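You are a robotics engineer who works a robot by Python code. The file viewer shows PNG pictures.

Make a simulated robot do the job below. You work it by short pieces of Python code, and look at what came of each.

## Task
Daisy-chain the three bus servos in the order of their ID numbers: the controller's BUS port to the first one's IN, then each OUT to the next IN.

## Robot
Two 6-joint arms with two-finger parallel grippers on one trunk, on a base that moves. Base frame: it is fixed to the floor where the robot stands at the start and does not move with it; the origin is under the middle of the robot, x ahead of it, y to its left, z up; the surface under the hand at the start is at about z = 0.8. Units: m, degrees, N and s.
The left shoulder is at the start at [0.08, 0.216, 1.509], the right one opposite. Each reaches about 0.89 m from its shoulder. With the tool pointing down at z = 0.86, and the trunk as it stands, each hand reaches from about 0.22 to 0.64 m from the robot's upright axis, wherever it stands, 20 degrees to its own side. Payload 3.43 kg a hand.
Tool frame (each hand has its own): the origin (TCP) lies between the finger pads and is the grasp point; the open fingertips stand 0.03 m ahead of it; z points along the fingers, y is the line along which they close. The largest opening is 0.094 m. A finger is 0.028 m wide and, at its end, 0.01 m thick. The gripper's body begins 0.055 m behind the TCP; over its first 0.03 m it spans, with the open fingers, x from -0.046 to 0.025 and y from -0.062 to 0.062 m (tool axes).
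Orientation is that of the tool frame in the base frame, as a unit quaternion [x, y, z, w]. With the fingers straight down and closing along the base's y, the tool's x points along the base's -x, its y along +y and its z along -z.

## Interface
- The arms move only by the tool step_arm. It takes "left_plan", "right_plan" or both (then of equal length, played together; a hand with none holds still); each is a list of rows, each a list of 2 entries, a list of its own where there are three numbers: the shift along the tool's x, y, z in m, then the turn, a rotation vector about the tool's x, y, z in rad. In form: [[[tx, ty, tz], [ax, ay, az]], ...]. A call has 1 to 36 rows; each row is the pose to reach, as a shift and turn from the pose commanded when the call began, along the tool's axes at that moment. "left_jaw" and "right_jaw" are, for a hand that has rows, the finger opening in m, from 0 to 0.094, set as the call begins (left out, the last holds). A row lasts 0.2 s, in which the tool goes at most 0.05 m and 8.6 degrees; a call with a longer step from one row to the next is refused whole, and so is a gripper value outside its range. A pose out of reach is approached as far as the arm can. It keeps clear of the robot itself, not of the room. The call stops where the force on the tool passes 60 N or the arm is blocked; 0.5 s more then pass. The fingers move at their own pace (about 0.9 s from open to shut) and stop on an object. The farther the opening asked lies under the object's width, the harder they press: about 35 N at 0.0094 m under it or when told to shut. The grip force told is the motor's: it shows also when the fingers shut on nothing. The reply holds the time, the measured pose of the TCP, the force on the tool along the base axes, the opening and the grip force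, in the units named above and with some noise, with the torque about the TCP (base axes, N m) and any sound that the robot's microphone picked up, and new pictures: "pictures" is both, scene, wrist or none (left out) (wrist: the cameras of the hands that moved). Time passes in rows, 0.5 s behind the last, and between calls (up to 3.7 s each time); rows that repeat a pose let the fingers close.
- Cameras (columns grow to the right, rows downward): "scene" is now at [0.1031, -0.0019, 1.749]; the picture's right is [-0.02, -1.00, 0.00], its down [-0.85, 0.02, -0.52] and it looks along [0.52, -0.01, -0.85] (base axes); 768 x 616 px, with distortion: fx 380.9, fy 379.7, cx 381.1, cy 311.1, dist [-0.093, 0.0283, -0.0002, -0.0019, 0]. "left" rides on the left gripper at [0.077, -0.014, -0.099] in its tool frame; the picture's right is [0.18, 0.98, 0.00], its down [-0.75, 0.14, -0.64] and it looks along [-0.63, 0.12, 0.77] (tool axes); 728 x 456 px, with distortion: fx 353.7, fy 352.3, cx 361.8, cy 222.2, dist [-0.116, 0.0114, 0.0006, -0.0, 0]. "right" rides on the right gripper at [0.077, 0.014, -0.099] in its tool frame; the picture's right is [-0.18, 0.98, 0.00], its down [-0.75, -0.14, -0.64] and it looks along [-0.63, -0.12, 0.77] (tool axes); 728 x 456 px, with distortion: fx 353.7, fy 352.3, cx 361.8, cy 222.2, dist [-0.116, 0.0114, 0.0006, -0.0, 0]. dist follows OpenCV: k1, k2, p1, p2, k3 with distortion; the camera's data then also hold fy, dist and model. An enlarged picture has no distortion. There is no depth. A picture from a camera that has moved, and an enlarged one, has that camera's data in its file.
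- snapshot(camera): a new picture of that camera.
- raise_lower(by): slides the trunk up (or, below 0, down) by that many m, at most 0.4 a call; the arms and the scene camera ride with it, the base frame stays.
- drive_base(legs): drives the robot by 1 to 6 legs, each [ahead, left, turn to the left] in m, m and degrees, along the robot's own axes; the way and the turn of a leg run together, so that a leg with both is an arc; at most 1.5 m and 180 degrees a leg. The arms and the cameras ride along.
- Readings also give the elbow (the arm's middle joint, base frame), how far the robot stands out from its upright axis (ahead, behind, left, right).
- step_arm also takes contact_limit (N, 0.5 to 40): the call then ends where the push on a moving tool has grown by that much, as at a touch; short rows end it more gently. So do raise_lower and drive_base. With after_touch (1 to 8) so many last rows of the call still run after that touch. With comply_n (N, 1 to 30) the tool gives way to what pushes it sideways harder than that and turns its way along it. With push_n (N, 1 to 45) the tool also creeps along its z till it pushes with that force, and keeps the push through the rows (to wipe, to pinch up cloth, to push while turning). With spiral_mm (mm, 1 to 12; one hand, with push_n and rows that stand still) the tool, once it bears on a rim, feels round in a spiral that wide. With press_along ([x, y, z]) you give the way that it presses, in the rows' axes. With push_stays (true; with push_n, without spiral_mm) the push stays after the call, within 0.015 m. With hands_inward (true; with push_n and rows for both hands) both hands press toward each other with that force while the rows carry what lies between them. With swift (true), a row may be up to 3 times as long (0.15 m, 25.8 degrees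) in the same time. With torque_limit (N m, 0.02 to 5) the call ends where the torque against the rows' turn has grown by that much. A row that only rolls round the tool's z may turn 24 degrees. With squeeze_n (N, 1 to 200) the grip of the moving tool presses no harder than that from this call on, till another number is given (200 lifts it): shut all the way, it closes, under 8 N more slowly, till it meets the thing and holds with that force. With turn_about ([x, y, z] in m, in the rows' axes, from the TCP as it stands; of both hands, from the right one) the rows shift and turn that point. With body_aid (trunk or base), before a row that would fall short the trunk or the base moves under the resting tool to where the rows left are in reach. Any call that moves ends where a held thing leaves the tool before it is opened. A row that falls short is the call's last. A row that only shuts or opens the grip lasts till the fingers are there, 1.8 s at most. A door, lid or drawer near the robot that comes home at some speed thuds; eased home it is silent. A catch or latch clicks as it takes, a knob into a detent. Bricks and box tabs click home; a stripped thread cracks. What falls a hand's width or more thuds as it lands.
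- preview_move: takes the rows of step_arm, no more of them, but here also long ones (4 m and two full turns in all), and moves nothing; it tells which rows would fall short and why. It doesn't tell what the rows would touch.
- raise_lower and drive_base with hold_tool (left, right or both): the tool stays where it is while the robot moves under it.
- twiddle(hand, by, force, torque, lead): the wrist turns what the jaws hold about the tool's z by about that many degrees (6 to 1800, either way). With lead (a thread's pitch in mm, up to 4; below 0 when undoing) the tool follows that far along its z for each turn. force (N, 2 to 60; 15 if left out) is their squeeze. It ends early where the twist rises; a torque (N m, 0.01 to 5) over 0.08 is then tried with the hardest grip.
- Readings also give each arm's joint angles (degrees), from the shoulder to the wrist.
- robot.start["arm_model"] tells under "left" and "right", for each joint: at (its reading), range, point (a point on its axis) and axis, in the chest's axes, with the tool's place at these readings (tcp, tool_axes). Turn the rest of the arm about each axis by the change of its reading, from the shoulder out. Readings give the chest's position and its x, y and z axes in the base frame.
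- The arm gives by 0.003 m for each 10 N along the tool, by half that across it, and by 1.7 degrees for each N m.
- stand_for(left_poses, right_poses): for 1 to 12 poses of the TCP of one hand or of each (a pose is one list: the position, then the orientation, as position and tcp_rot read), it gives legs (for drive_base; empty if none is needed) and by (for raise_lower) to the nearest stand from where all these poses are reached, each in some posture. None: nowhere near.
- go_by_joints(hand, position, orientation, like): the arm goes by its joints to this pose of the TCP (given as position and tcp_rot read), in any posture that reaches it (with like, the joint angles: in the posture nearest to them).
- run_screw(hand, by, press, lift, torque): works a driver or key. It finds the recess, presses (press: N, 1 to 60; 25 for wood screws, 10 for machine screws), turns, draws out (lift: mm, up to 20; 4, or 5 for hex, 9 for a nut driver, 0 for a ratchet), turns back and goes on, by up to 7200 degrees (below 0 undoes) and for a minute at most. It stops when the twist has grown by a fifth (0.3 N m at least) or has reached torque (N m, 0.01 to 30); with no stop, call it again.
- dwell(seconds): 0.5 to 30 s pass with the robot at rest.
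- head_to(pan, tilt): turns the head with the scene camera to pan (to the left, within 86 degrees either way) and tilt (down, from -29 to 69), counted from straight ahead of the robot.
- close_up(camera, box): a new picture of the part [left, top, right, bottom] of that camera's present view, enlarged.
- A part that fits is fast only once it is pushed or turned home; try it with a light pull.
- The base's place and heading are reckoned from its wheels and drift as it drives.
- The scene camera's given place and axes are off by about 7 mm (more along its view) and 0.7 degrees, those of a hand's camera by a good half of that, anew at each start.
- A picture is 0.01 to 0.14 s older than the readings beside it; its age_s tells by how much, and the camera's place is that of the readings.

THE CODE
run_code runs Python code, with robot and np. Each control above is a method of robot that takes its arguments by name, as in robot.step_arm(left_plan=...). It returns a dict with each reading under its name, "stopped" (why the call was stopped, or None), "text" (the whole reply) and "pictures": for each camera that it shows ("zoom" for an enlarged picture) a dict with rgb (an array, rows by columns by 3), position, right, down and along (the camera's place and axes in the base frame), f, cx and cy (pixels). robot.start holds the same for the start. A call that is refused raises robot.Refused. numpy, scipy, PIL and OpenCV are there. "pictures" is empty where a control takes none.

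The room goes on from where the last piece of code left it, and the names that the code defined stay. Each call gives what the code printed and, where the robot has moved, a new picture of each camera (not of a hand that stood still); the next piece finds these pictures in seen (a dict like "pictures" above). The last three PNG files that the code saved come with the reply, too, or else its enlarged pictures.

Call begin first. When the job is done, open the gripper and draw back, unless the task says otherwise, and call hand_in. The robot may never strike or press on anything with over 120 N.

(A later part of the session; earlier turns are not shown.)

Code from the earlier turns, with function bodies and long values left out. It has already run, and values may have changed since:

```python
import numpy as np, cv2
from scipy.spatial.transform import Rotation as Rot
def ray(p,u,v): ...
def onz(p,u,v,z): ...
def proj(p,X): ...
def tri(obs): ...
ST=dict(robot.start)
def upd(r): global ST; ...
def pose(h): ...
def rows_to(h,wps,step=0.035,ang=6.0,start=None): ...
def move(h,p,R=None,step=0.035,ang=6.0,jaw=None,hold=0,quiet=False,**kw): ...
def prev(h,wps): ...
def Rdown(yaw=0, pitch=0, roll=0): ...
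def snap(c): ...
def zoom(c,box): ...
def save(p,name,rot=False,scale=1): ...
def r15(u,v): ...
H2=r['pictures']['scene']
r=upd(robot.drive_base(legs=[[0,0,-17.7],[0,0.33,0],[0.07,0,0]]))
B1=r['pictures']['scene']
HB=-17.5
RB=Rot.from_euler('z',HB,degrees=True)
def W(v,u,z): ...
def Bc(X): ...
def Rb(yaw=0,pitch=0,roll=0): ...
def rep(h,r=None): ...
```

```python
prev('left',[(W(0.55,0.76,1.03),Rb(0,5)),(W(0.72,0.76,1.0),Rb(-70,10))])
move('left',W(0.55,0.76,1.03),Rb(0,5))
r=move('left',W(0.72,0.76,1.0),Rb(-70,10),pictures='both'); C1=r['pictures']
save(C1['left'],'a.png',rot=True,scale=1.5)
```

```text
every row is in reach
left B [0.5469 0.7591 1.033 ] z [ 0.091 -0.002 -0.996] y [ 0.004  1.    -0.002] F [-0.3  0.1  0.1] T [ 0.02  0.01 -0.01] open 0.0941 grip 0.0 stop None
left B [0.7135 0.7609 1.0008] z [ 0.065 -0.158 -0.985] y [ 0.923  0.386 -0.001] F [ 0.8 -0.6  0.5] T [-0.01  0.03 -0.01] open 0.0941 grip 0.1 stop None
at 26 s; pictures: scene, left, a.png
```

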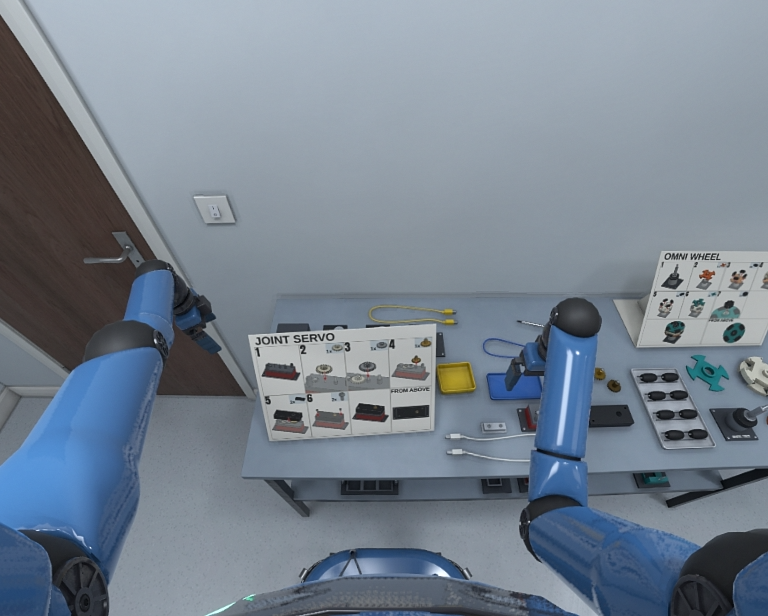

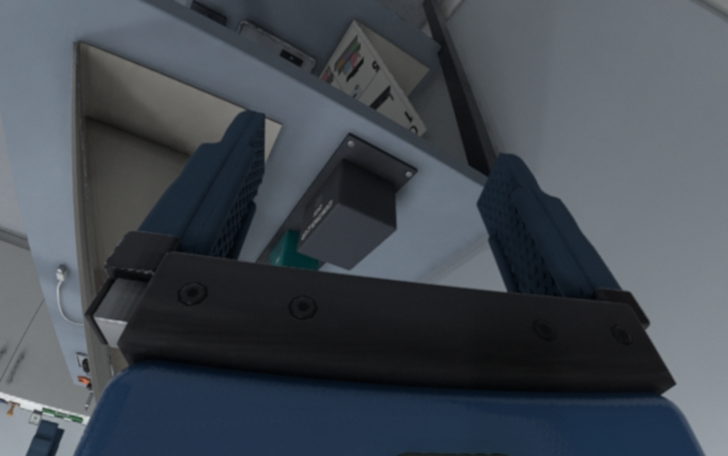

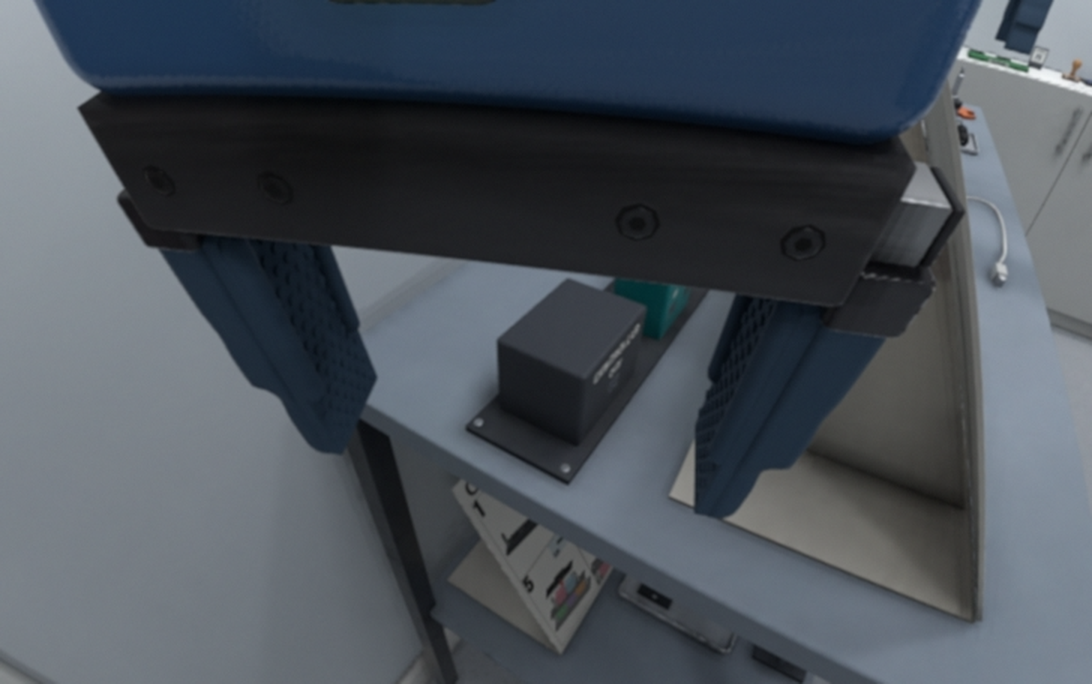

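```python
def Rax(z,y):
    z=np.array(z,float);z/=np.linalg.norm(z);y=np.array(y,float);y-=z*(y@z);y/=np.linalg.norm(y)
    return RB*Rot.from_matrix(np.stack([np.cross(y,z),y,z],1))
cS=C1['scene'];cL=C1['left']
X,e=tri([(cS,269.5,441.5),(cL,*r15(978,620))]);print('card BL',Bc(X),e)
X,e=tri([(cS,248,335),(H2,748/1.3,516/1.3)]);print('card TL',Bc(X),e)
print('base back L',Bc(onz(cL,*r15(669,496),0.815)),'wedge',Bc(onz(cL,*r15(965,508),0.818)))
print('rail FL',Bc(onz(cL,*r15(568,482),0.818)),'rail BL',Bc(onz(cL,*r15(466,428),0.818)))
cy=np.radians(4.2)
cu=np.array([-np.sin(cy),np.cos(cy),0]); cv=np.array([np.cos(cy),np.sin(cy),0])
tl=np.radians(30.5)
cs=cv*np.sin(tl)+np.array([0,0,np.cos(tl)]); cn=-cv*np.cos(tl)+np.array([0,0,np.sin(tl)])
RL=Rax(-cu,-cn)
G=np.array([0.498,0.598,0.815])+cs*0.20
print(G)
prev('left',[(W(*(G+cu*0.10)),RL),(W(*G),RL)])
print(ST['left_joint angles'])
```

```text
card BL [0.5027 0.6068 0.791 ] [0.0023, 0.0023]
card TL [0.6266 0.5932 1.1084] [0.0057, 0.0057]
base back L [0.696  0.6443 0.815 ] wedge [0.5278 0.5524 0.818 ]
rail FL [0.751  0.6716 0.818 ] rail BL [0.8287 0.6734 0.818 ]
[0.5992 0.6054 0.9873]
left hand would fall short: row 1, 2, 3, 4, 5, 6 (row 1: the arm is stretched; short by 0.009 m and 7.0 degrees; the last pose is in reach with the trunk moved by -0.35 m; with body_aid the robot looks for a place from which the rows are in reach)
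[25.0, 54.8, 0.0, 18.2, 10.1, -73.7, -95.2]
at 26 s; pictures: scene
```

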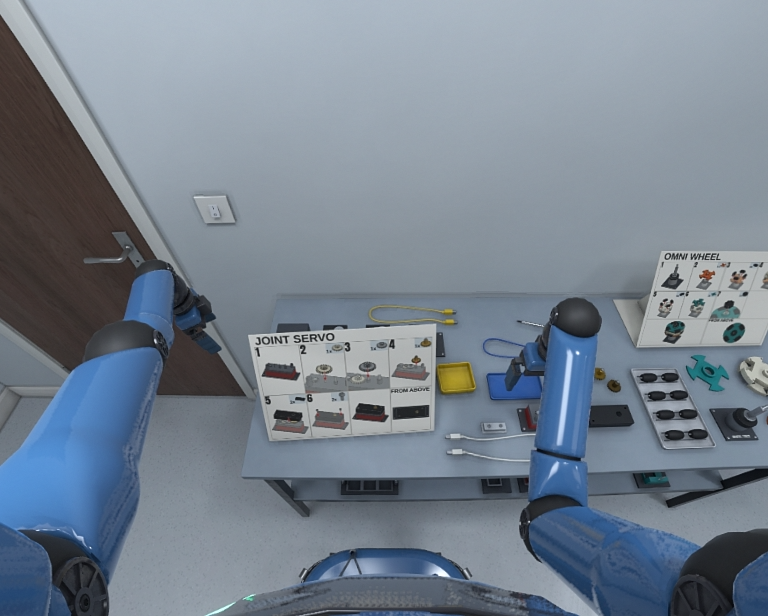

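```python
move('right',W(0.58,-0.05,1.18),Rb(0,40))
r=upd(robot.raise_lower(by=-0.15,hold_tool='left')); rep('left');rep('right');print(ST['chest position'])
G=np.array([0.50,0.598,0.805])+cs*0.21
for a in (0,20,40):
    zz=-cu*np.cos(np.radians(a))-cs*np.sin(np.radians(a))
    RL=Rax(zz,-cn)
    print(a);prev('left',[(W(*(G+cu*0.10)),RL),(W(*G),RL)])
```

```text
right B [ 0.5797 -0.0517  1.1808] z [ 0.641 -0.002 -0.768] y [0.004 1.    0.001] F [-0.  -0.2  0.4] T [ 0.02 -0.02  0.  ] open 0.094 grip 0.0 stop None
left B [0.7152 0.7613 1.002 ] z [ 0.068 -0.157 -0.985] y [0.922 0.388 0.002] F [-0.1  0.1  0.5] T [0.04 0.02 0.01] open 0.0941 grip 0.0 stop None
right B [ 0.5798 -0.0502  1.0311] z [ 0.641 -0.002 -0.768] y [0.004 1.    0.001] F [0.6 0.6 0.7] T [ 0.   -0.01 -0.05] open 0.094 grip 0.1 stop None
[0.1601, 0.2834, 1.359]
0
left hand would fall short: row 3, 4, 5, 6 (row 3: joint 5 at its end (1 is at the shoulder); short by 0.022 m and 13.0 degrees; the last pose is in reach with the trunk moved by -0.2 m; with body_aid the robot looks for a place from which the rows are in reach)
20
left hand would fall short: row 2, 3, 4, 5 (row 2: joint 5 at its end (1 is at the shoulder); short by 0.022 m and 10.0 degrees; no clear posture reaches the last pose from here; it does with the base 0.0 m ahead and 0.2 to the left; it does with the tool turned by [6.0, -7.0, 12.0] degrees about the base axes; with body_aid the robot looks for a place from which the rows are in reach)
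40
left hand would fall short: row 1, 2, 3, 4 (row 1: joint 5 at its end (1 is at the shoulder); short by 0.005 m and 2.0 degrees; the last pose is in reach with the trunk moved by 0.1 m; with body_aid the robot looks for a place from which the rows are in reach)
at 31 s; pictures: scene, right
```

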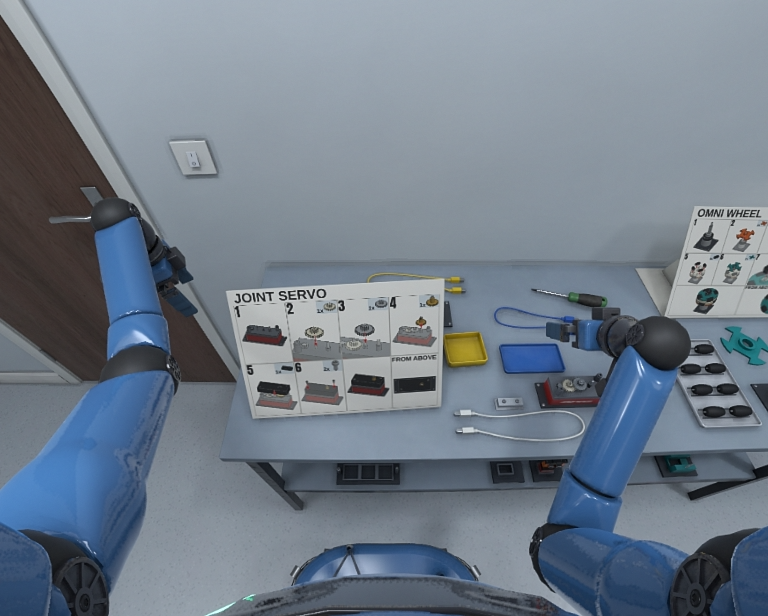

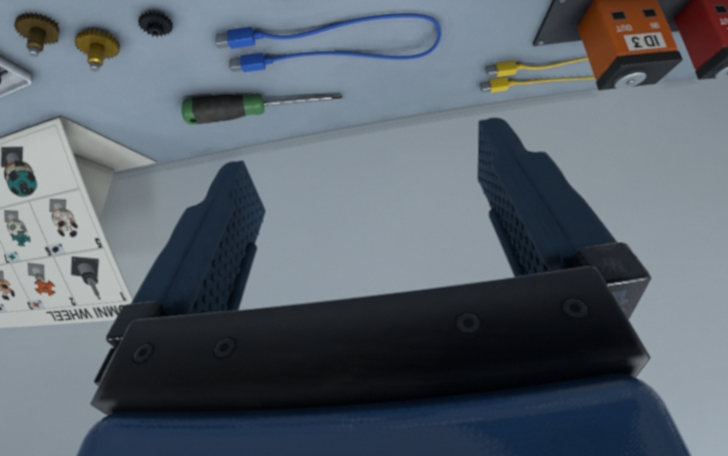

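```python
from scipy.optimize import least_squares
AM=robot.start['arm_model']
IDX=[0,1,3,4,5,6]
def fk(h,q,full=False):
    m=AM[h];R=np.eye(3);t=np.zeros(3);pts=[]
    for j in IDX:
        a=np.array(m['axis'][j]);a=a/np.linalg.norm(a);p=np.array(m['point'][j])
        pts.append(R@p+t)
        Rj=Rot.from_rotvec(a*np.radians(q[j]-m['at'][j])).as_matrix()
        t=t+R@(p-Rj@p);R=R@Rj
    out=R@np.array(m['tcp'])+t, R@np.array(m['tool_axes']).T
    return (*out,pts) if full else out
def chest():
    return np.array(ST['chest position']),np.array(ST['chest axes']).T
def ik(h,p,R,q0=None,dchest=(0,0,0)):
    c,A=chest();c=c+RB.apply(dchest)
    pl=A.T@(np.array(p)-c);Rl=A.T@R.as_matrix()
    q0=np.array(ST[h+'_joint angles'] if q0 is None else q0,float)
    rg=np.array(AM[h]['range'])[IDX]
    def f(x):
        q=np.zeros(7);q[IDX]=x;pp,RR=fk(h,q)
        return np.r_[(pp-pl)*5,Rot.from_matrix(RR.T@Rl).as_rotvec()]
    s=least_squares(f,np.clip(q0[IDX],rg[:,0]+.1,rg[:,1]-.1),bounds=(rg[:,0],rg[:,1]),x_scale=50)
    q=np.zeros(7);q[IDX]=s.x
    return q.round(0),round(float(np.linalg.norm(s.fun)),3)
for h in('left','right'): print(ik(h,*pose(h)),ST[h+'_joint angles'])
D1=seen['scene']
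for n,a,b in [('TL',(248,335),(226.5,285.5)),('TR',(436,324),(443.5,279.5)),('BL',(269.5,441.5),(253,418.5)),('BR',(434,431),(441,407)),('tFL',(243,476),(220,458))]:
    X,e=tri([(cS,*a),(D1,*b)]);print(n,Bc(X),e)
for dz in (0.1,0.05,0,-0.1):
  for a in (-20,0,20,40,60):
    zz=-cu*np.cos(np.radians(a))-cs*np.sin(np.radians(a))
    print(dz,a,ik('left',W(*G),Rax(zz,-cn),dchest=(0,0.07,dz)))
```

```text
(array([  25.,   49.,    0.,   58.,   10., -107.,  -89.]), 0.0) [25.0, 48.6, 0.0, 58.2, 10.1, -106.9, -89.3]
(array([ 27.,   6.,   0., 126.,  17., -95., -19.]), 0.0) [27.1, 6.2, 0.0, 125.7, 16.9, -95.0, -19.6]
TL [0.6128 0.5879 1.1214] [0.002, 0.002]
TR [0.6885 0.1939 1.0543] [0.001, 0.001]
BL [0.4937 0.596  0.8229] [0.0001, 0.0001]
BR [0.5268 0.1839 0.8101] [0.0007, 0.0007]
tFL [0.404  0.6413 0.8377] [0.0016, 0.0016]
0.1 -20 (array([  25.,   34.,    0.,   12.,   95., -107.,  -99.]), 0.055)
0.1 0 (array([  25.,   35.,    0.,   23.,   79., -107.,  -93.]), 0.0)
0.1 20 (array([  22.,   32.,    0.,   41.,   64., -111.,  -84.]), 0.0)
0.1 40 (array([  18.,   33.,    0.,   50.,   48., -115.,  -81.]), 0.0)
0.1 60 (array([  11.,   37.,    0.,   47.,   30., -115.,  -83.]), 0.078)
0.05 -20 (array([  25.,   24.,    0.,   42.,  102., -106.,  -79.]), 0.0)
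0.05 0 (array([  25.,   26.,    0.,   50.,   85., -110.,  -74.]), 0.0)
0.05 20 (array([  22.,   28.,    0.,   57.,   69., -115.,  -72.]), 0.012)
0.05 40 (array([  18.,   30.,    0.,   61.,   53., -115.,  -73.]), 0.146)
0.05 60 (array([  11.,   52.,    0.,   25.,   29., -115.,  -87.]), 0.235)
0 -20 (array([  25.,   18.,    0.,   60.,  105., -103.,  -66.]), 0.0)
0 0 (array([  25.,   23.,    0.,   64.,   89., -111.,  -63.]), 0.0)
0 20 (array([  22.,   25.,    0.,   70.,   74., -115.,  -61.]), 0.077)
0 40 (array([  18.,   27.,    0.,   74.,   59., -115.,  -63.]), 0.254)
0 60 (array([  11.,   66.,    0.,    2.,   27., -113.,  -91.]), 0.307)
-0.1 -20 (array([ 25.,  15.,   0.,  82., 109., -98., -47.]), 0.0)
-0.1 0 (array([  25.,   23.,    0.,   82.,   96., -110.,  -43.]), 0.0)
-0.1 20 (array([  22.,   26.,    0.,   87.,   84., -115.,  -42.]), 0.142)
-0.1 40 (array([  19.,   27.,    0.,   91.,   71., -115.,  -44.]), 0.389)
-0.1 60 (array([  10.,   74.,    0.,    2.,   28., -115.,  -87.]), 0.48)
at 31 s; pictures: none, as the robot has not moved
```

```python
for dz in (0.05,0,-0.05):
  for a in (-40,-30,-20,-10,0):
    zz=-cu*np.cos(np.radians(a))-cs*np.sin(np.radians(a))
    print(dz,a,ik('left',W(*G),Rax(zz,-cn),dchest=(0,0.0,dz)),ik('left',W(*(G-zz*0.07)),Rax(zz,-cn),dchest=(0,0.0,dz)))
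```

```text
0.05 -40 (array([  31.,   34.,    0.,   12.,  113., -113.,  -90.]), 0.041) (array([  39.,   32.,    0.,   12.,  107., -115.,  -90.]), 0.171)
0.05 -30 (array([  32.,   36.,    0.,   12.,  103., -114.,  -91.]), 0.025) (array([  40.,   35.,    0.,   13.,   97., -115.,  -91.]), 0.15)
0.05 -20 (array([  33.,   39.,    0.,   12.,   93., -114.,  -93.]), 0.006) (array([  40.,   40.,    0.,   12.,   88., -115.,  -93.]), 0.126)
0.05 -10 (array([  32.,   36.,    0.,   26.,   87., -114.,  -86.]), 0.0) (array([  40.,   45.,    0.,    8.,   78., -115.,  -96.]), 0.099)
0.05 0 (array([  32.,   35.,    0.,   34.,   79., -115.,  -83.]), 0.015) (array([  39.,   50.,    0.,    7.,   69., -115.,  -98.]), 0.068)
0 -40 (array([  30.,   21.,    0.,   45.,  120., -105.,  -71.]), 0.0) (array([  38.,   29.,    0.,   25.,  113., -115.,  -80.]), 0.043)
0 -30 (array([  32.,   24.,    0.,   46.,  111., -108.,  -70.]), 0.0) (array([  39.,   30.,    0.,   31.,  105., -115.,  -77.]), 0.055)
0 -20 (array([  32.,   26.,    0.,   48.,  103., -111.,  -69.]), 0.0) (array([  40.,   31.,    0.,   37.,   98., -115.,  -74.]), 0.079)
0 -10 (array([  32.,   28.,    0.,   50.,   94., -114.,  -68.]), 0.0) (array([  39.,   32.,    0.,   43.,   91., -115.,  -72.]), 0.118)
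0 0 (array([  32.,   28.,    0.,   56.,   87., -115.,  -66.]), 0.048) (array([  38.,   33.,    0.,   48.,   84., -115.,  -70.]), 0.168)
-0.05 -40 (array([ 30.,  16.,   0.,  62., 123., -99., -60.]), 0.0) (array([  38.,   22.,    0.,   47.,  119., -110.,  -66.]), 0.0)
-0.05 -30 (array([  32.,   19.,    0.,   62.,  114., -104.,  -58.]), 0.0) (array([  39.,   25.,    0.,   47.,  111., -114.,  -64.]), 0.0)
-0.05 -20 (array([  32.,   22.,    0.,   63.,  107., -108.,  -57.]), 0.0) (array([  40.,   27.,    0.,   52.,  104., -115.,  -62.]), 0.038)
-0.05 -10 (array([  32.,   25.,    0.,   64.,   99., -113.,  -56.]), 0.0) (array([  39.,   28.,    0.,   58.,   97., -115.,  -59.]), 0.102)
-0.05 0 (array([  32.,   27.,    0.,   67.,   92., -115.,  -55.]), 0.05) (array([  38.,   30.,    0.,   62.,   91., -115.,  -57.]), 0.176)
at 31 s; pictures: none, as the robot has not moved
```

```python
Rt=Rb(-60,25)
tip=np.array([0.535,0.60,0.873]); zt=Bc(Rt.apply([0,0,1]))
T0=tip-zt*0.03+np.array([0,0.06,0])
print(ik('left',W(*T0),Rt),ik('left',W(*(T0-[0,0.07,0])),Rt))
move('left',W(0.55,0.74,0.96),Rt,jaw=0.0)
r=move('left',W(*T0),Rt,pictures='both',hold=3)
E0=r['pictures']
```

```text
(array([  32.,    8.,    0.,  103.,   27., -110.,  -83.]), 0.0) (array([  23.,    4.,    0.,  109.,   26., -107.,  -74.]), 0.0)
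left B [0.626  0.7497 0.9765] z [ 0.146 -0.272 -0.951] y [0.893 0.449 0.009] F [-0.7 -0.2 -0.4] T [0.01 0.   0.01] open 0.0 grip 26.2 stop None
left B [0.529  0.6738 0.9028] z [ 0.208 -0.367 -0.907] y [ 0.864  0.504 -0.006] F [-0.4 -0.3  0.4] T [-0.01 -0.03 -0.01] open 0.0 grip 25.6 stop None
at 34 s; pictures: scene, left
```

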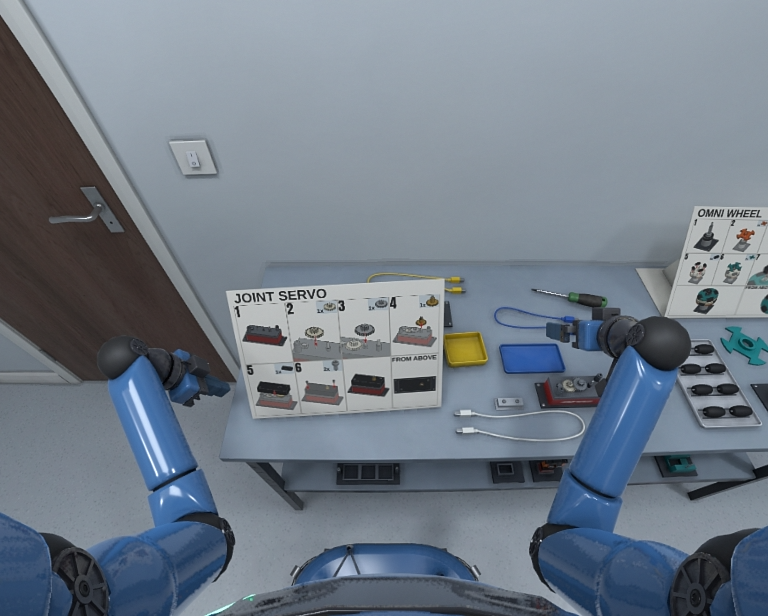

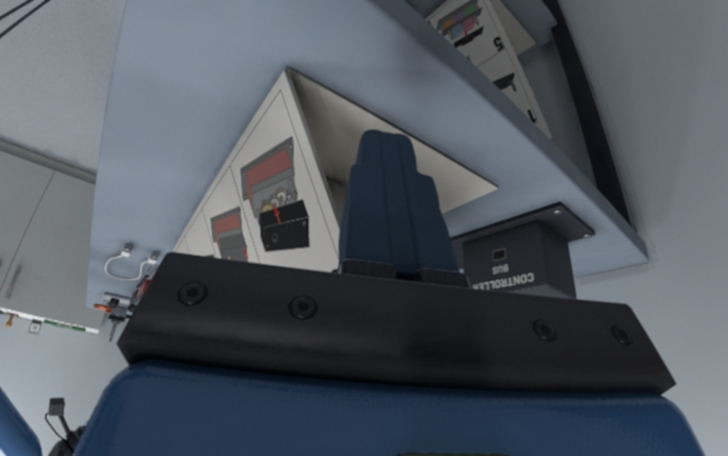

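```python
eL=E0['left']
for n,a,b in [('card BL',(76.5,41),(287,66)),('base back',(282,124),(498,187)),('railFL',(349,133),(560,202)),('railBL',(417,170),(595,233))]:
    X,e=tri([(cL,*a),(eL,*b)]);print(n,Bc(X),e)
p,R=pose('left')
r=move('left',p+W(0,-0.078,0),R,step=0.01,contact_limit=6,pictures='both')
print(r['text'][:600])
E1=r['pictures']
```

```text
card BL [0.5062 0.6167 0.7968] [0.0017, 0.0017]
base back [0.6984 0.6343 0.7985] [0.0009, 0.0009]
railFL [0.757  0.6619 0.7985] [0.0013, 0.0013]
railBL [0.8392 0.6642 0.8012] [0.0012, 0.0012]
left B [0.5301 0.5949 0.9016] z [ 0.208 -0.367 -0.907] y [ 0.864  0.504 -0.006] F [0.2 1.  1.9] T [0.04 0.02 0.02] open 0.0 grip 26.5 stop None
t: 37.5
left_position: [0.6845, 0.408, 0.9016]
left_tcp_rot: [0.609, 0.763, -0.137, 0.167]
left_ft_force: [0.5, 0.9, 1.9]
left_ft_torque: [0.04, 0.01, 0.02]
left_opening: 0.0
left_gripper_force: 26.5
left_joint angles: [21.7, 3.2, 0.0, 109.4, 25.9, -107.3, -72.4]
left_elbow: [0.3596, 0.4705, 1.0016]
right_position: [0.5377, -0.2216, 1.0299]
right_tcp_rot: [0.145, 0.929, -0.052, 0.337]
right_ft_force: [0.4, 0.4, -0.1]
right_ft_torque: [0.02, -0.01, 0.02]
right_opening: 0.094
right_gripper_force: 0.0
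right_joint angles: [27.2, 6.2, 0.0, 125.7, 17.0, -95.0, -19.7]
right_elbow: [0.2251, 0.0003, 1.
at 38 s; pictures: scene, left
```

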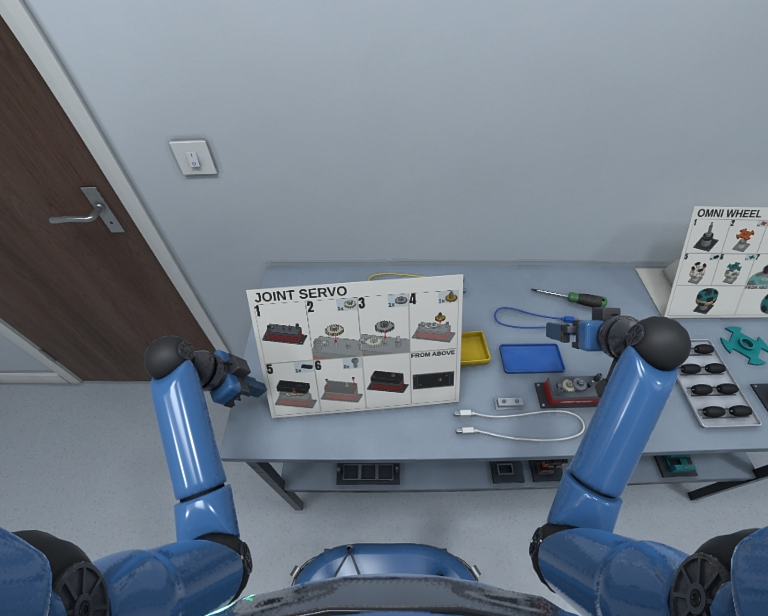

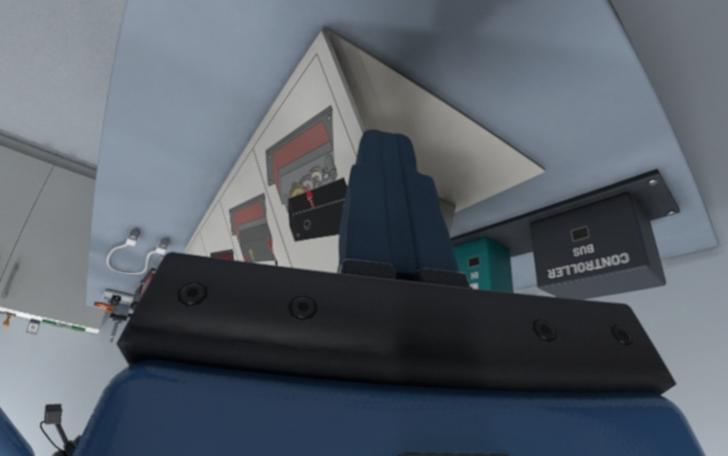

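```python
p,R=pose('left')
move('left',p+W(0,0.08,0),R)
r=upd(robot.raise_lower(by=0.15))
move('left',W(0.52,0.62,1.08),Rb(0,25),jaw=0.06)
move('right',W(0.55,0.03,1.10),Rb(0,25))
r=upd(robot.drive_base(legs=[[-0.25,0,0],[0,0,-75]]))
r=upd(robot.head_to(pan=0,tilt=35)); F1=r['pictures']['scene']
print(ST['robot x, y, heading'])
```

```text
left B [0.5287 0.673  0.9022] z [ 0.208 -0.37  -0.905] y [ 0.865  0.501 -0.005] F [ 0.7  0.2 -1.2] T [ 0.02  0.01 -0.02] open 0.0 grip 26.3 stop None
left B [0.5202 0.6196 1.081 ] z [ 0.419 -0.001 -0.908] y [ 0.003  1.    -0.   ] F [0.9 0.1 0. ] T [ 0.03 -0.01  0.03] open 0.0595 grip 0.1 stop None
right B [0.5515 0.0287 1.1005] z [ 0.429 -0.004 -0.903] y [-0.002  1.    -0.006] F [0.2 0.2 0.8] T [0.01 0.04 0.03] open 0.094 grip 0.1 stop None
[-0.0815, 0.3602, -92.3]
at 51 s; pictures: scene, right, left
```

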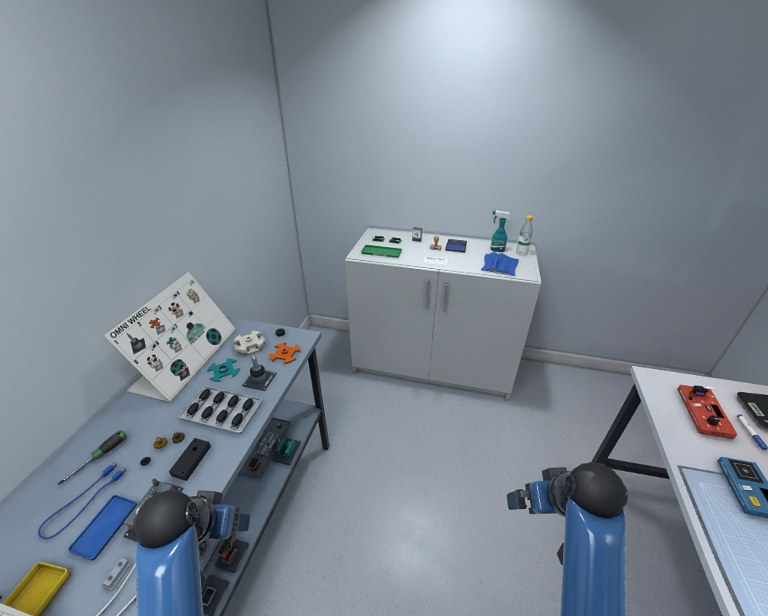

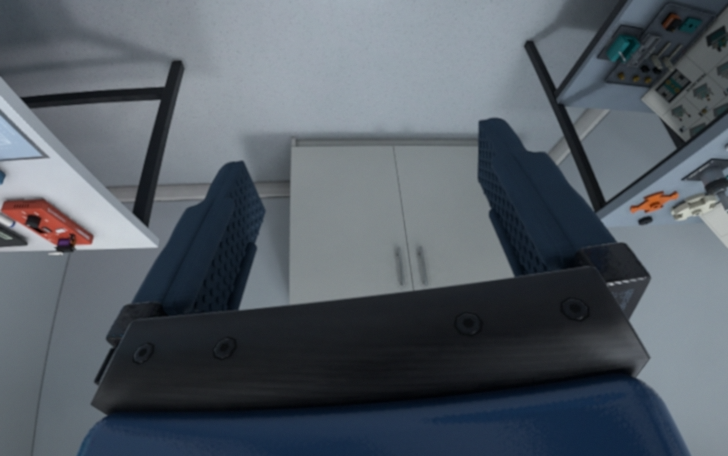

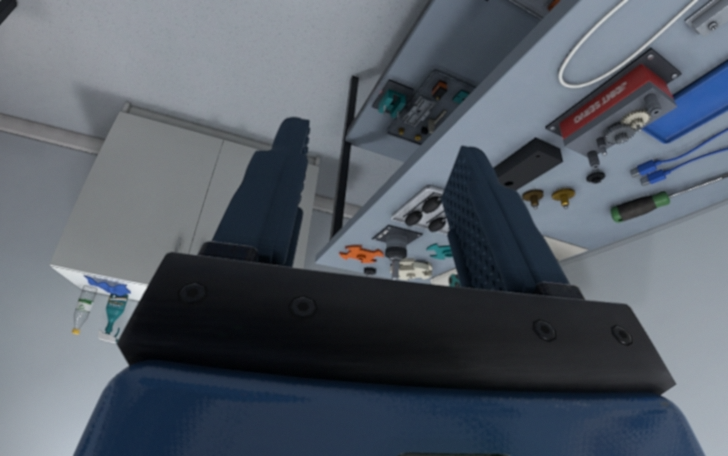

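```python
r=upd(robot.head_to(pan=-50,tilt=38)); F2=r['pictures']['scene']; save(F2,'h1.png',scale=1.3)
for n,(u,v) in dict(c=(632,367),e=(738,615)).items(): print(n,Bc(onz(F1,u,v,0.75)),Bc(onz(F1,u,v,0.8)))
print(ST['stands out'], Bc([*ST['robot x, y, heading'][:2],0]))
```

```text
c [-0.8512 -1.1044  0.75  ] [-0.8172 -1.0413  0.8   ]
e [-0.8761 -0.2609  0.75  ] [-0.841  -0.2387  0.8   ]
[0.509, 0.388, 0.349, 0.352] [-0.186  0.319  0.   ]
at 52 s; pictures: scene, h1.png
```

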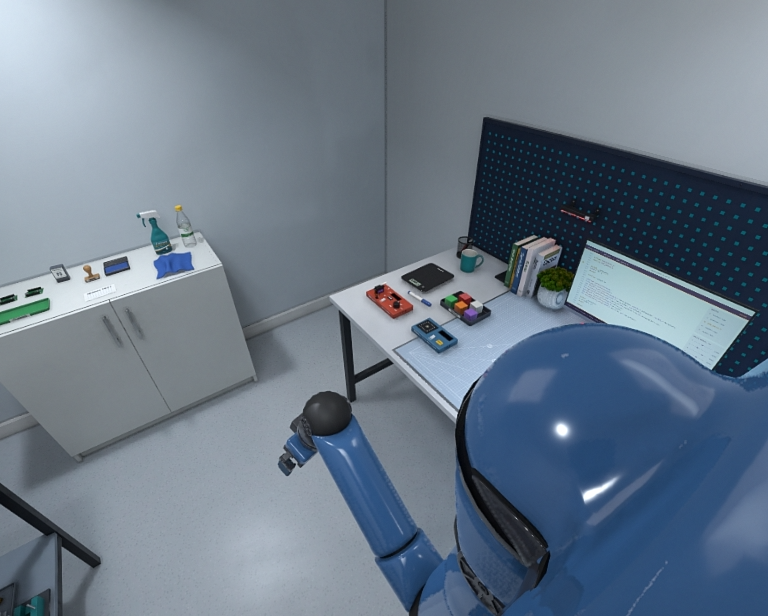

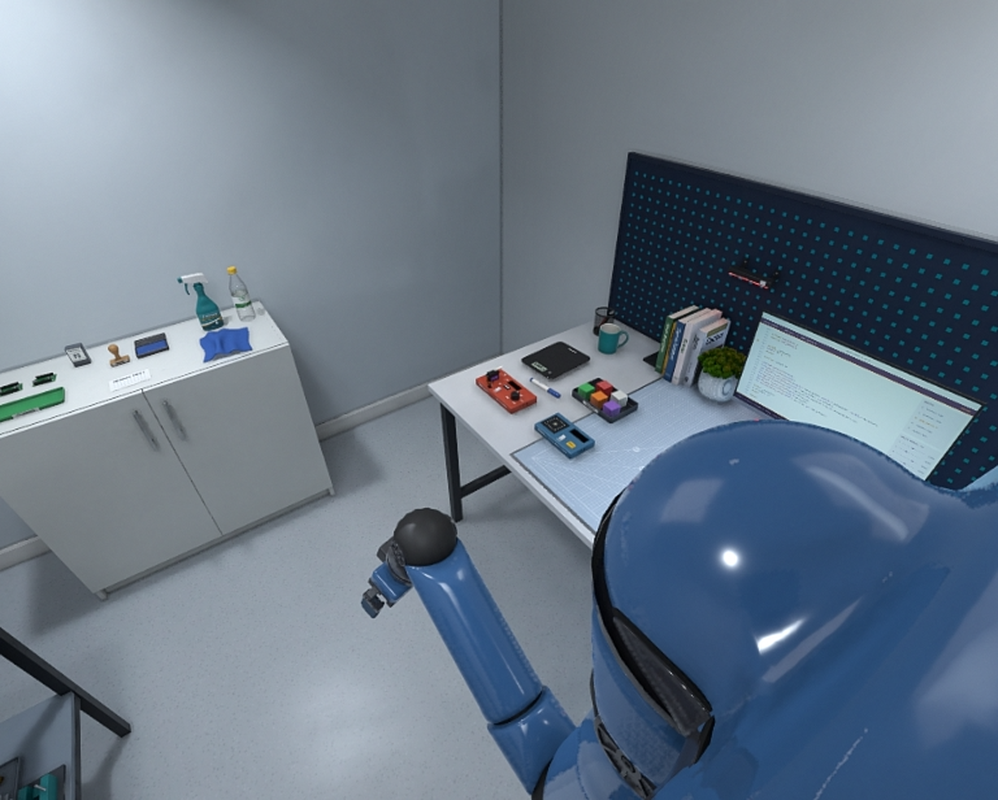

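```python
r=upd(robot.head_to(pan=0,tilt=45))
r=upd(robot.drive_base(legs=[[0,0,-105]])); F3=r['pictures']['scene']
print(r['stopped'],ST['robot x, y, heading'],Bc([*ST['robot x, y, heading'][:2],0]))
```

```text
None [-0.0794, 0.3629, 162.7] [-0.1849  0.3222  0.    ]
at 59 s; pictures: scene, right, left
```

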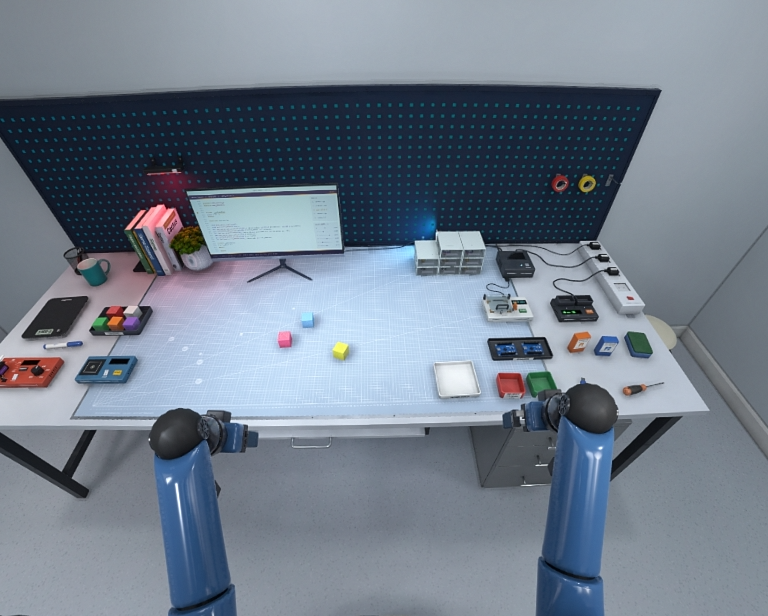

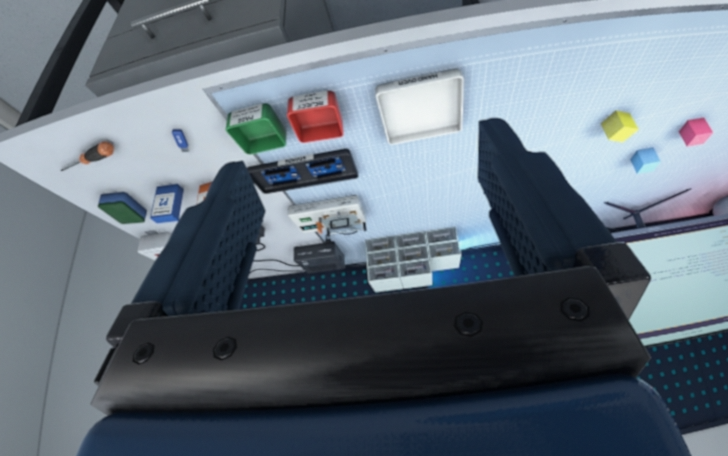

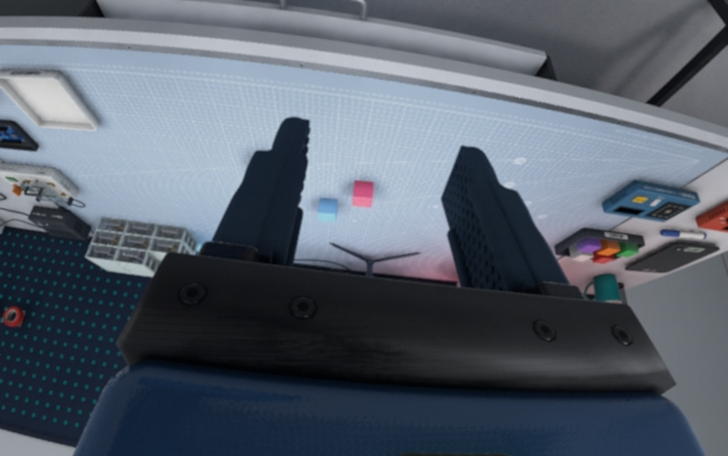

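```python
F3L=seen['left'];F3R=seen['right']
for n,obs in dict(pink=[(F3,285,337),(F3L,362,197),(F3R,697,133)],blue=[(F3,307,317),(F3L,328,212),(F3R,647,162)],matFR=[(F3,567,411),(F3R,205,89)],matFL=[(F3,71,419),(F3L,727,156)],corner=[(F3,709,410),(F3R,-2,160)]).items():
    X,e=tri(obs);print(n,Bc(X),e)
for n,(u,v) in dict(edge1=(150,426),edge2=(400,421),pink=(285,346),yellow=(340,359),bluebox=(133,380),white=(438,398)).items(): print(n,Bc(onz(F3,u,v,0.75)))
# card pose after the nudge, from the left camera
e1=E1['left']
for n,(u,v) in dict(BL=(324,27),back=(546,171),front2=(185,251)).items(): print(n,Bc(onz(e1,u,v,0.80)))
for n,(u,v,z) in dict(TL=(247,289,1.06),TR=(463,274,1.06),BL=(271,418,.80),BR=(458,403,.80)).items(): print(n,Bc(onz(E1['scene'],u,v,z)))
```

```text
pink [-1.1644 -0.0382  0.7695] [0.0159, 0.0116, 0.005]
blue [-1.2641  0.0246  0.7673] [0.0158, 0.0104, 0.0063]
matFR [-0.8954  0.8738  0.7403] [0.0146, 0.0146]
matFL [-0.8257 -0.6153  0.7723] [0.0025, 0.0025]
corner [-0.9112  1.3662  0.7331] [0.0192, 0.0192]
edge1 [-0.8261 -0.3736  0.75  ]
edge2 [-0.8587  0.3706  0.75  ]
pink [-1.1432 -0.0216  0.75  ]
yellow [-1.0885  0.1748  0.75  ]
bluebox [-0.9891 -0.5036  0.75  ]
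white [-0.938   0.4902  0.75  ]
BL [0.5062 0.579  0.8   ]
back [0.6969 0.599  0.8   ]
front2 [0.5541 0.1406 0.8   ]
TL [0.6594 0.5772 1.06  ]
TR [0.6986 0.1557 1.06  ]
BL [0.5046 0.5638 0.8   ]
BR [0.5408 0.1429 0.8   ]
at 59 s; pictures: none, as the robot has not moved
```

```python
r=upd(robot.drive_base(legs=[[0,0,179.8]]))
r=upd(robot.drive_base(legs=[[0.2,-0.10,0]]))
r=upd(robot.head_to(pan=0,tilt=50)); G1=r['pictures']['scene']
print(ST['robot x, y, heading'],Bc([*ST['robot x, y, heading'][:2],0]))
cy=np.radians(5.3)
cu=np.array([-np.sin(cy),np.cos(cy),0]); cv=np.array([np.cos(cy),np.sin(cy),0])
cs=cv*np.sin(tl)+np.array([0,0,np.cos(tl)]); cn=-cv*np.cos(tl)+np.array([0,0,np.sin(tl)])
TC=np.array([0.506,0.579,0.80])-cu*0.21+cs*0.297
print(TC)
for sgn in (1,-1):
  for dv in (-0.02,0.02,0.06,0.1):
    Rg=Rax(-cs,sgn*cn)
    print(sgn,dv,[ik('left',W(*(TC+cs*d+[0,0,dz])),Rg,q0=[0,50,0,30,0,-100,sgn*80],dchest=(dv,0,0)) for d,dz in ((-0.008,0),(0.045,0),(-0.008,0.03))])
```

```text
[0.0645, 0.1916, -23.3] [0.0039 0.2021 0.    ]
[0.6755 0.3838 1.0559]
1 -0.02 [(array([  5.,  62.,   0.,  12.,   3., -96.,  96.]), 0.217), (array([  5.,  66.,   0.,  12.,   3., -99.,  96.]), 0.25), (array([   5.,   64.,    0.,   12.,    3., -100.,   96.]), 0.18)]
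1 0.02 [(array([   5.,   61.,    0.,   12.,    3., -100.,   96.]), 0.088), (array([   5.,   65.,    0.,   12.,    3., -103.,   96.]), 0.118), (array([   5.,   63.,    0.,   12.,    3., -104.,   96.]), 0.048)]
1 0.06 [(array([   4.,   50.,    0.,   33.,    4., -113.,   97.]), 0.0), (array([   5.,   58.,    0.,   25.,    3., -113.,   97.]), 0.0), (array([   4.,   67.,    0.,    2.,    3., -102.,   96.]), 0.072)]
1 0.1 [(array([   4.,   47.,    0.,   35.,    4., -115.,   97.]), 0.134), (array([   5.,   67.,    0.,    2.,    3., -105.,   96.]), 0.136), (array([   4.,   55.,    0.,   23.,    4., -115.,   97.]), 0.205)]
-1 -0.02 [(array([  5.,  62.,   0.,  12.,   3., -96., -84.]), 0.217), (array([  5.,  66.,   0.,  12.,   3., -99., -84.]), 0.251), (array([   5.,   64.,    0.,   12.,    3., -100.,  -84.]), 0.18)]
-1 0.02 [(array([   5.,   61.,    0.,   12.,    3., -100.,  -84.]), 0.088), (array([   5.,   65.,    0.,   12.,    3., -103.,  -84.]), 0.118), (array([   5.,   63.,    0.,   12.,    3., -104.,  -84.]), 0.048)]
-1 0.06 [(array([   4.,   50.,    0.,   33.,    4., -113.,  -83.]), 0.0), (array([   5.,   58.,    0.,   25.,    3., -113.,  -83.]), 0.0), (array([   4.,   67.,    0.,    2.,    3., -102.,  -84.]), 0.072)]
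-1 0.1 [(array([   4.,   47.,    0.,   35.,    4., -115.,  -83.]), 0.134), (array([   5.,   67.,    0.,    2.,    3., -105.,  -84.]), 0.136), (array([   4.,   55.,    0.,   23.,    4., -115.,  -83.]), 0.205)]
at 70 s; pictures: scene, right, left
```

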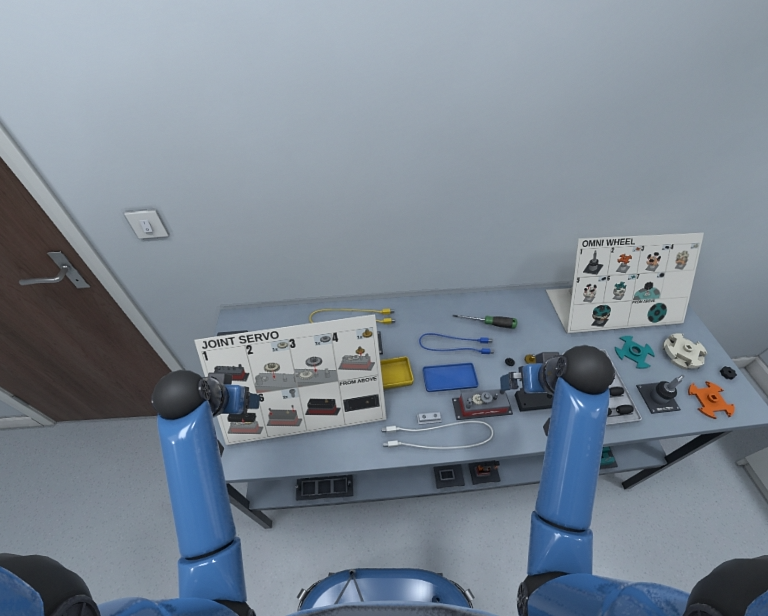

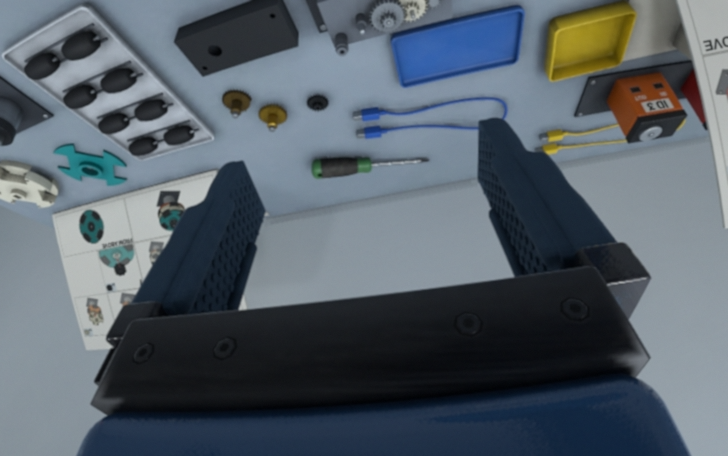

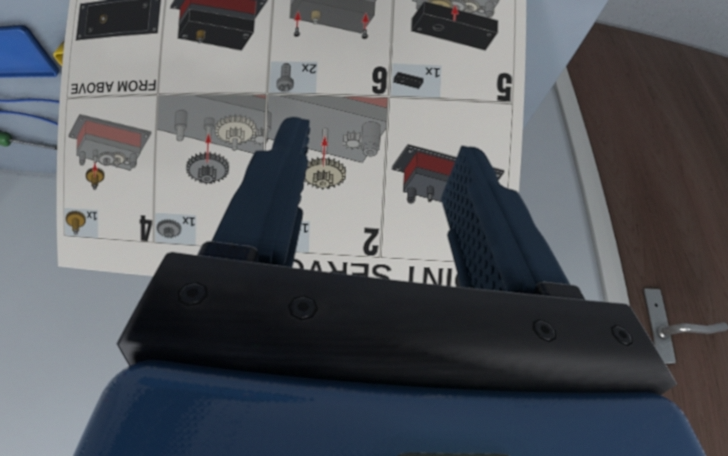

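```python
r=upd(robot.drive_base(legs=[[0,0,5.8],[0.055,0,0]])); G2=r['pictures']['scene']
print(ST['robot x, y, heading'],Bc([*ST['robot x, y, heading'][:2],0]))
r=move('right',W(0.55,-0.02,1.15),Rb(35,30),pictures='both');G3=r['pictures']
```

```text
[0.1149, 0.1751, -17.3] [0.0569 0.2015 0.    ]
right B [ 0.547  -0.0197  1.1522] z [ 0.41   0.283 -0.867] y [-0.576  0.818 -0.005] F [ 0.6  0.1 -0.2] T [-0.01 -0.03 -0.02] open 0.094 grip 0.0 stop None
at 73 s; pictures: scene, right, left
```

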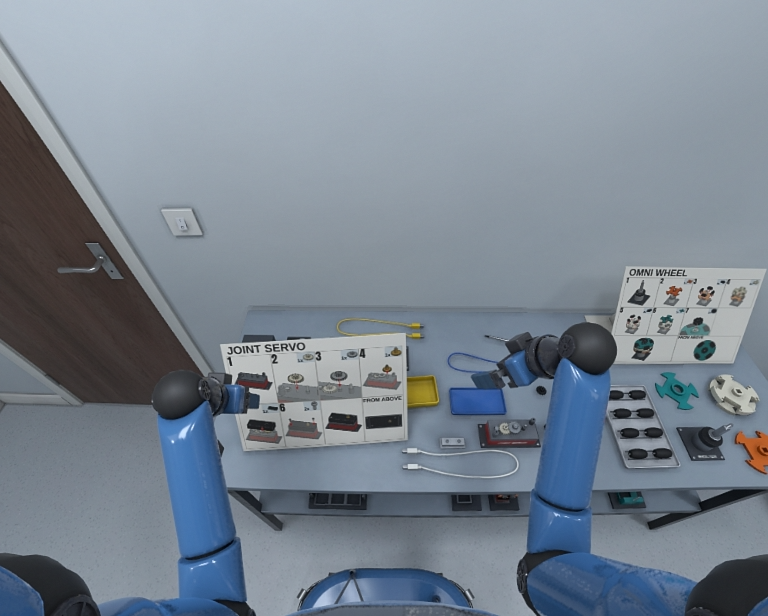

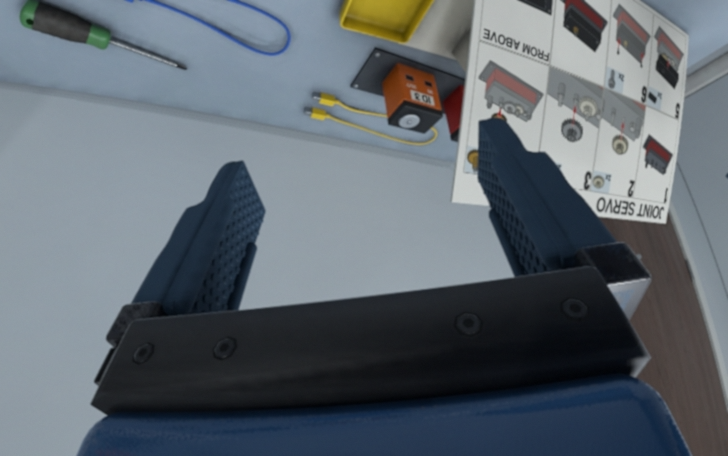

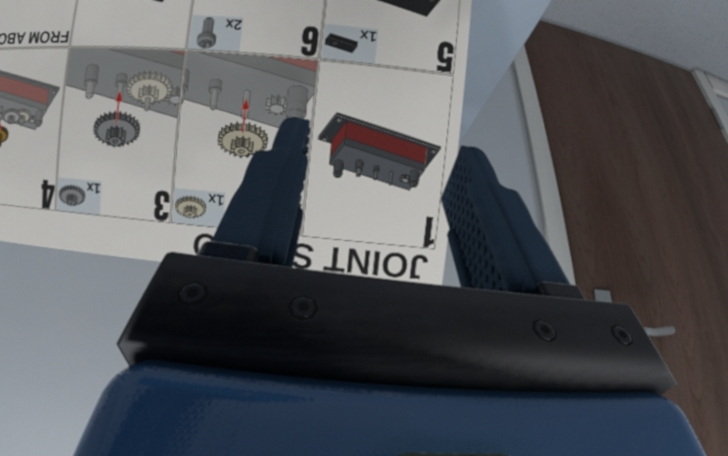

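```python
g=G3['scene'];gr=G3['right']
TLc,e1_=tri([(g,220.5,344.5),(gr,665,223)]);TRc,e2_=tri([(g,406.5,333),(gr,452,202)])
print(Bc(TLc),e1_,Bc(TRc),e2_,np.linalg.norm(TLc-TRc))
print(Bc(onz(g,243,451,.80)),Bc(onz(g,407,440,.80)),Bc(onz(gr,689,37,.8)))
TC=Bc((TLc+TRc)/2);print(TC)
for t_ in (30,27,24):
    c_s=cv*np.sin(np.radians(t_))+np.array([0,0,np.cos(np.radians(t_))])
    Rg=Rax(-c_s,cn)
    print(t_,[ik('left',W(*(TC+c_s*d+[0,0,dz])),Rg,q0=[0,50,0,30,0,-100,80]) for d,dz in ((-0.008,0),(0.045,0),(-0.008,0.03))])
```

```text
[0.6499 0.5613 1.0693] [0.0009, 0.0009] [0.6779 0.1468 1.0744] [0.0032, 0.0032] 0.41548774742355654
[0.5065 0.5545 0.8   ] [0.5403 0.1346 0.8   ] [0.5066 0.5807 0.8   ]
[0.6639 0.354  1.0719]
30 [(array([ -5.,  65.,   0.,   4.,   5., -99., 100.]), 0.0), (array([  -4.,   66.,    0.,   12.,    5., -107.,  100.]), 0.022), (array([  -5.,   56.,    0.,   29.,    6., -115.,  101.]), 0.023)]
27 [(array([  -5.,   51.,    0.,   34.,    5., -112.,  101.]), 0.0), (array([  -5.,   58.,    0.,   28.,    5., -113.,  101.]), 0.0), (array([  -5.,   54.,    0.,   34.,    5., -115.,  101.]), 0.044)]
24 [(array([  -5.,   48.,    0.,   42.,    5., -113.,  101.]), 0.0), (array([  -5.,   55.,    0.,   36.,    5., -115.,  101.]), 0.02), (array([  -5.,   51.,    0.,   39.,    5., -115.,  101.]), 0.06)]
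at 73 s; pictures: none, as the robot has not moved
```

```python
def chk(h,wps,q0=None,verbose=False):
    p0,R0=pose(h);q=ST[h+'_joint angles'] if q0 is None else q0;worst=0;out=[]
    for row in rows_to(h,wps,step=0.03,ang=8):
        p=p0+R0.apply(row[0]);R=R0*Rot.from_rotvec(row[1])
        q,e=ik(h,p,R,q0=q);out.append(e)
        if verbose:print(Bc(p),q,e)
    print('worst',max(out),'at',int(np.argmax(out)),'of',len(out),'end',q)
def path(h,wps,step=0.035,ang=6.0,jaw=None,hold=0,quiet=False,**kw):
    rows=rows_to(h,wps,step,ang); rows+=[rows[-1]]*hold
    if len(rows)>36:
        for i,(p,R) in enumerate(wps):
            last=i==len(wps)-1
            k2=dict(kw); 
            if not last:k2.pop('pictures',None)
            r=move(h,p,R,step,ang,jaw=jaw,hold=hold if last else 0,quiet=quiet or not last,**k2)
            if r['stopped']:break
        return r
    a={h+'_plan':rows}
    if jaw is not None:a[h+'_jaw']=jaw
    r=upd(robot.step_arm(**a,**kw))
    if not quiet or r['stopped']: rep(h)
    return r
TC=np.array([0.668,0.355,1.066])
t_=26;c_s=cv*np.sin(np.radians(t_))+np.array([0,0,np.cos(np.radians(t_))])
Rg=Rax(-c_s,cn)
print(Bc(Rg.apply([1,0,0])))
def Ry(t): 
    return Rax(-(cv*np.sin(np.radians(t))+np.array([0,0,np.cos(np.radians(t))])),-cv)
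wps=[(W(0.60,0.42,1.16),Rb(0,25)),(W(0.69,0.36,1.15),Ry(-5)),(W(0.705,0.357,1.135),Ry(20)),(W(*(TC+c_s*0.045)),Rg)]
chk('left',wps)
prev('left',wps)
```

```text
[ 0.0924 -0.9957  0.    ]
worst 0.042 at 19 of 24 end [  -5.   59.    0.   27.    5. -111.  100.]
left hand would fall short: row 8, 9, 10 (row 8: joint 5 at its end (1 is at the shoulder); short by 0.003 m and 6.0 degrees; another posture of the arm reaches the last pose; with body_aid the robot looks for a place from which the rows are in reach)
at 73 s; pictures: scene
```

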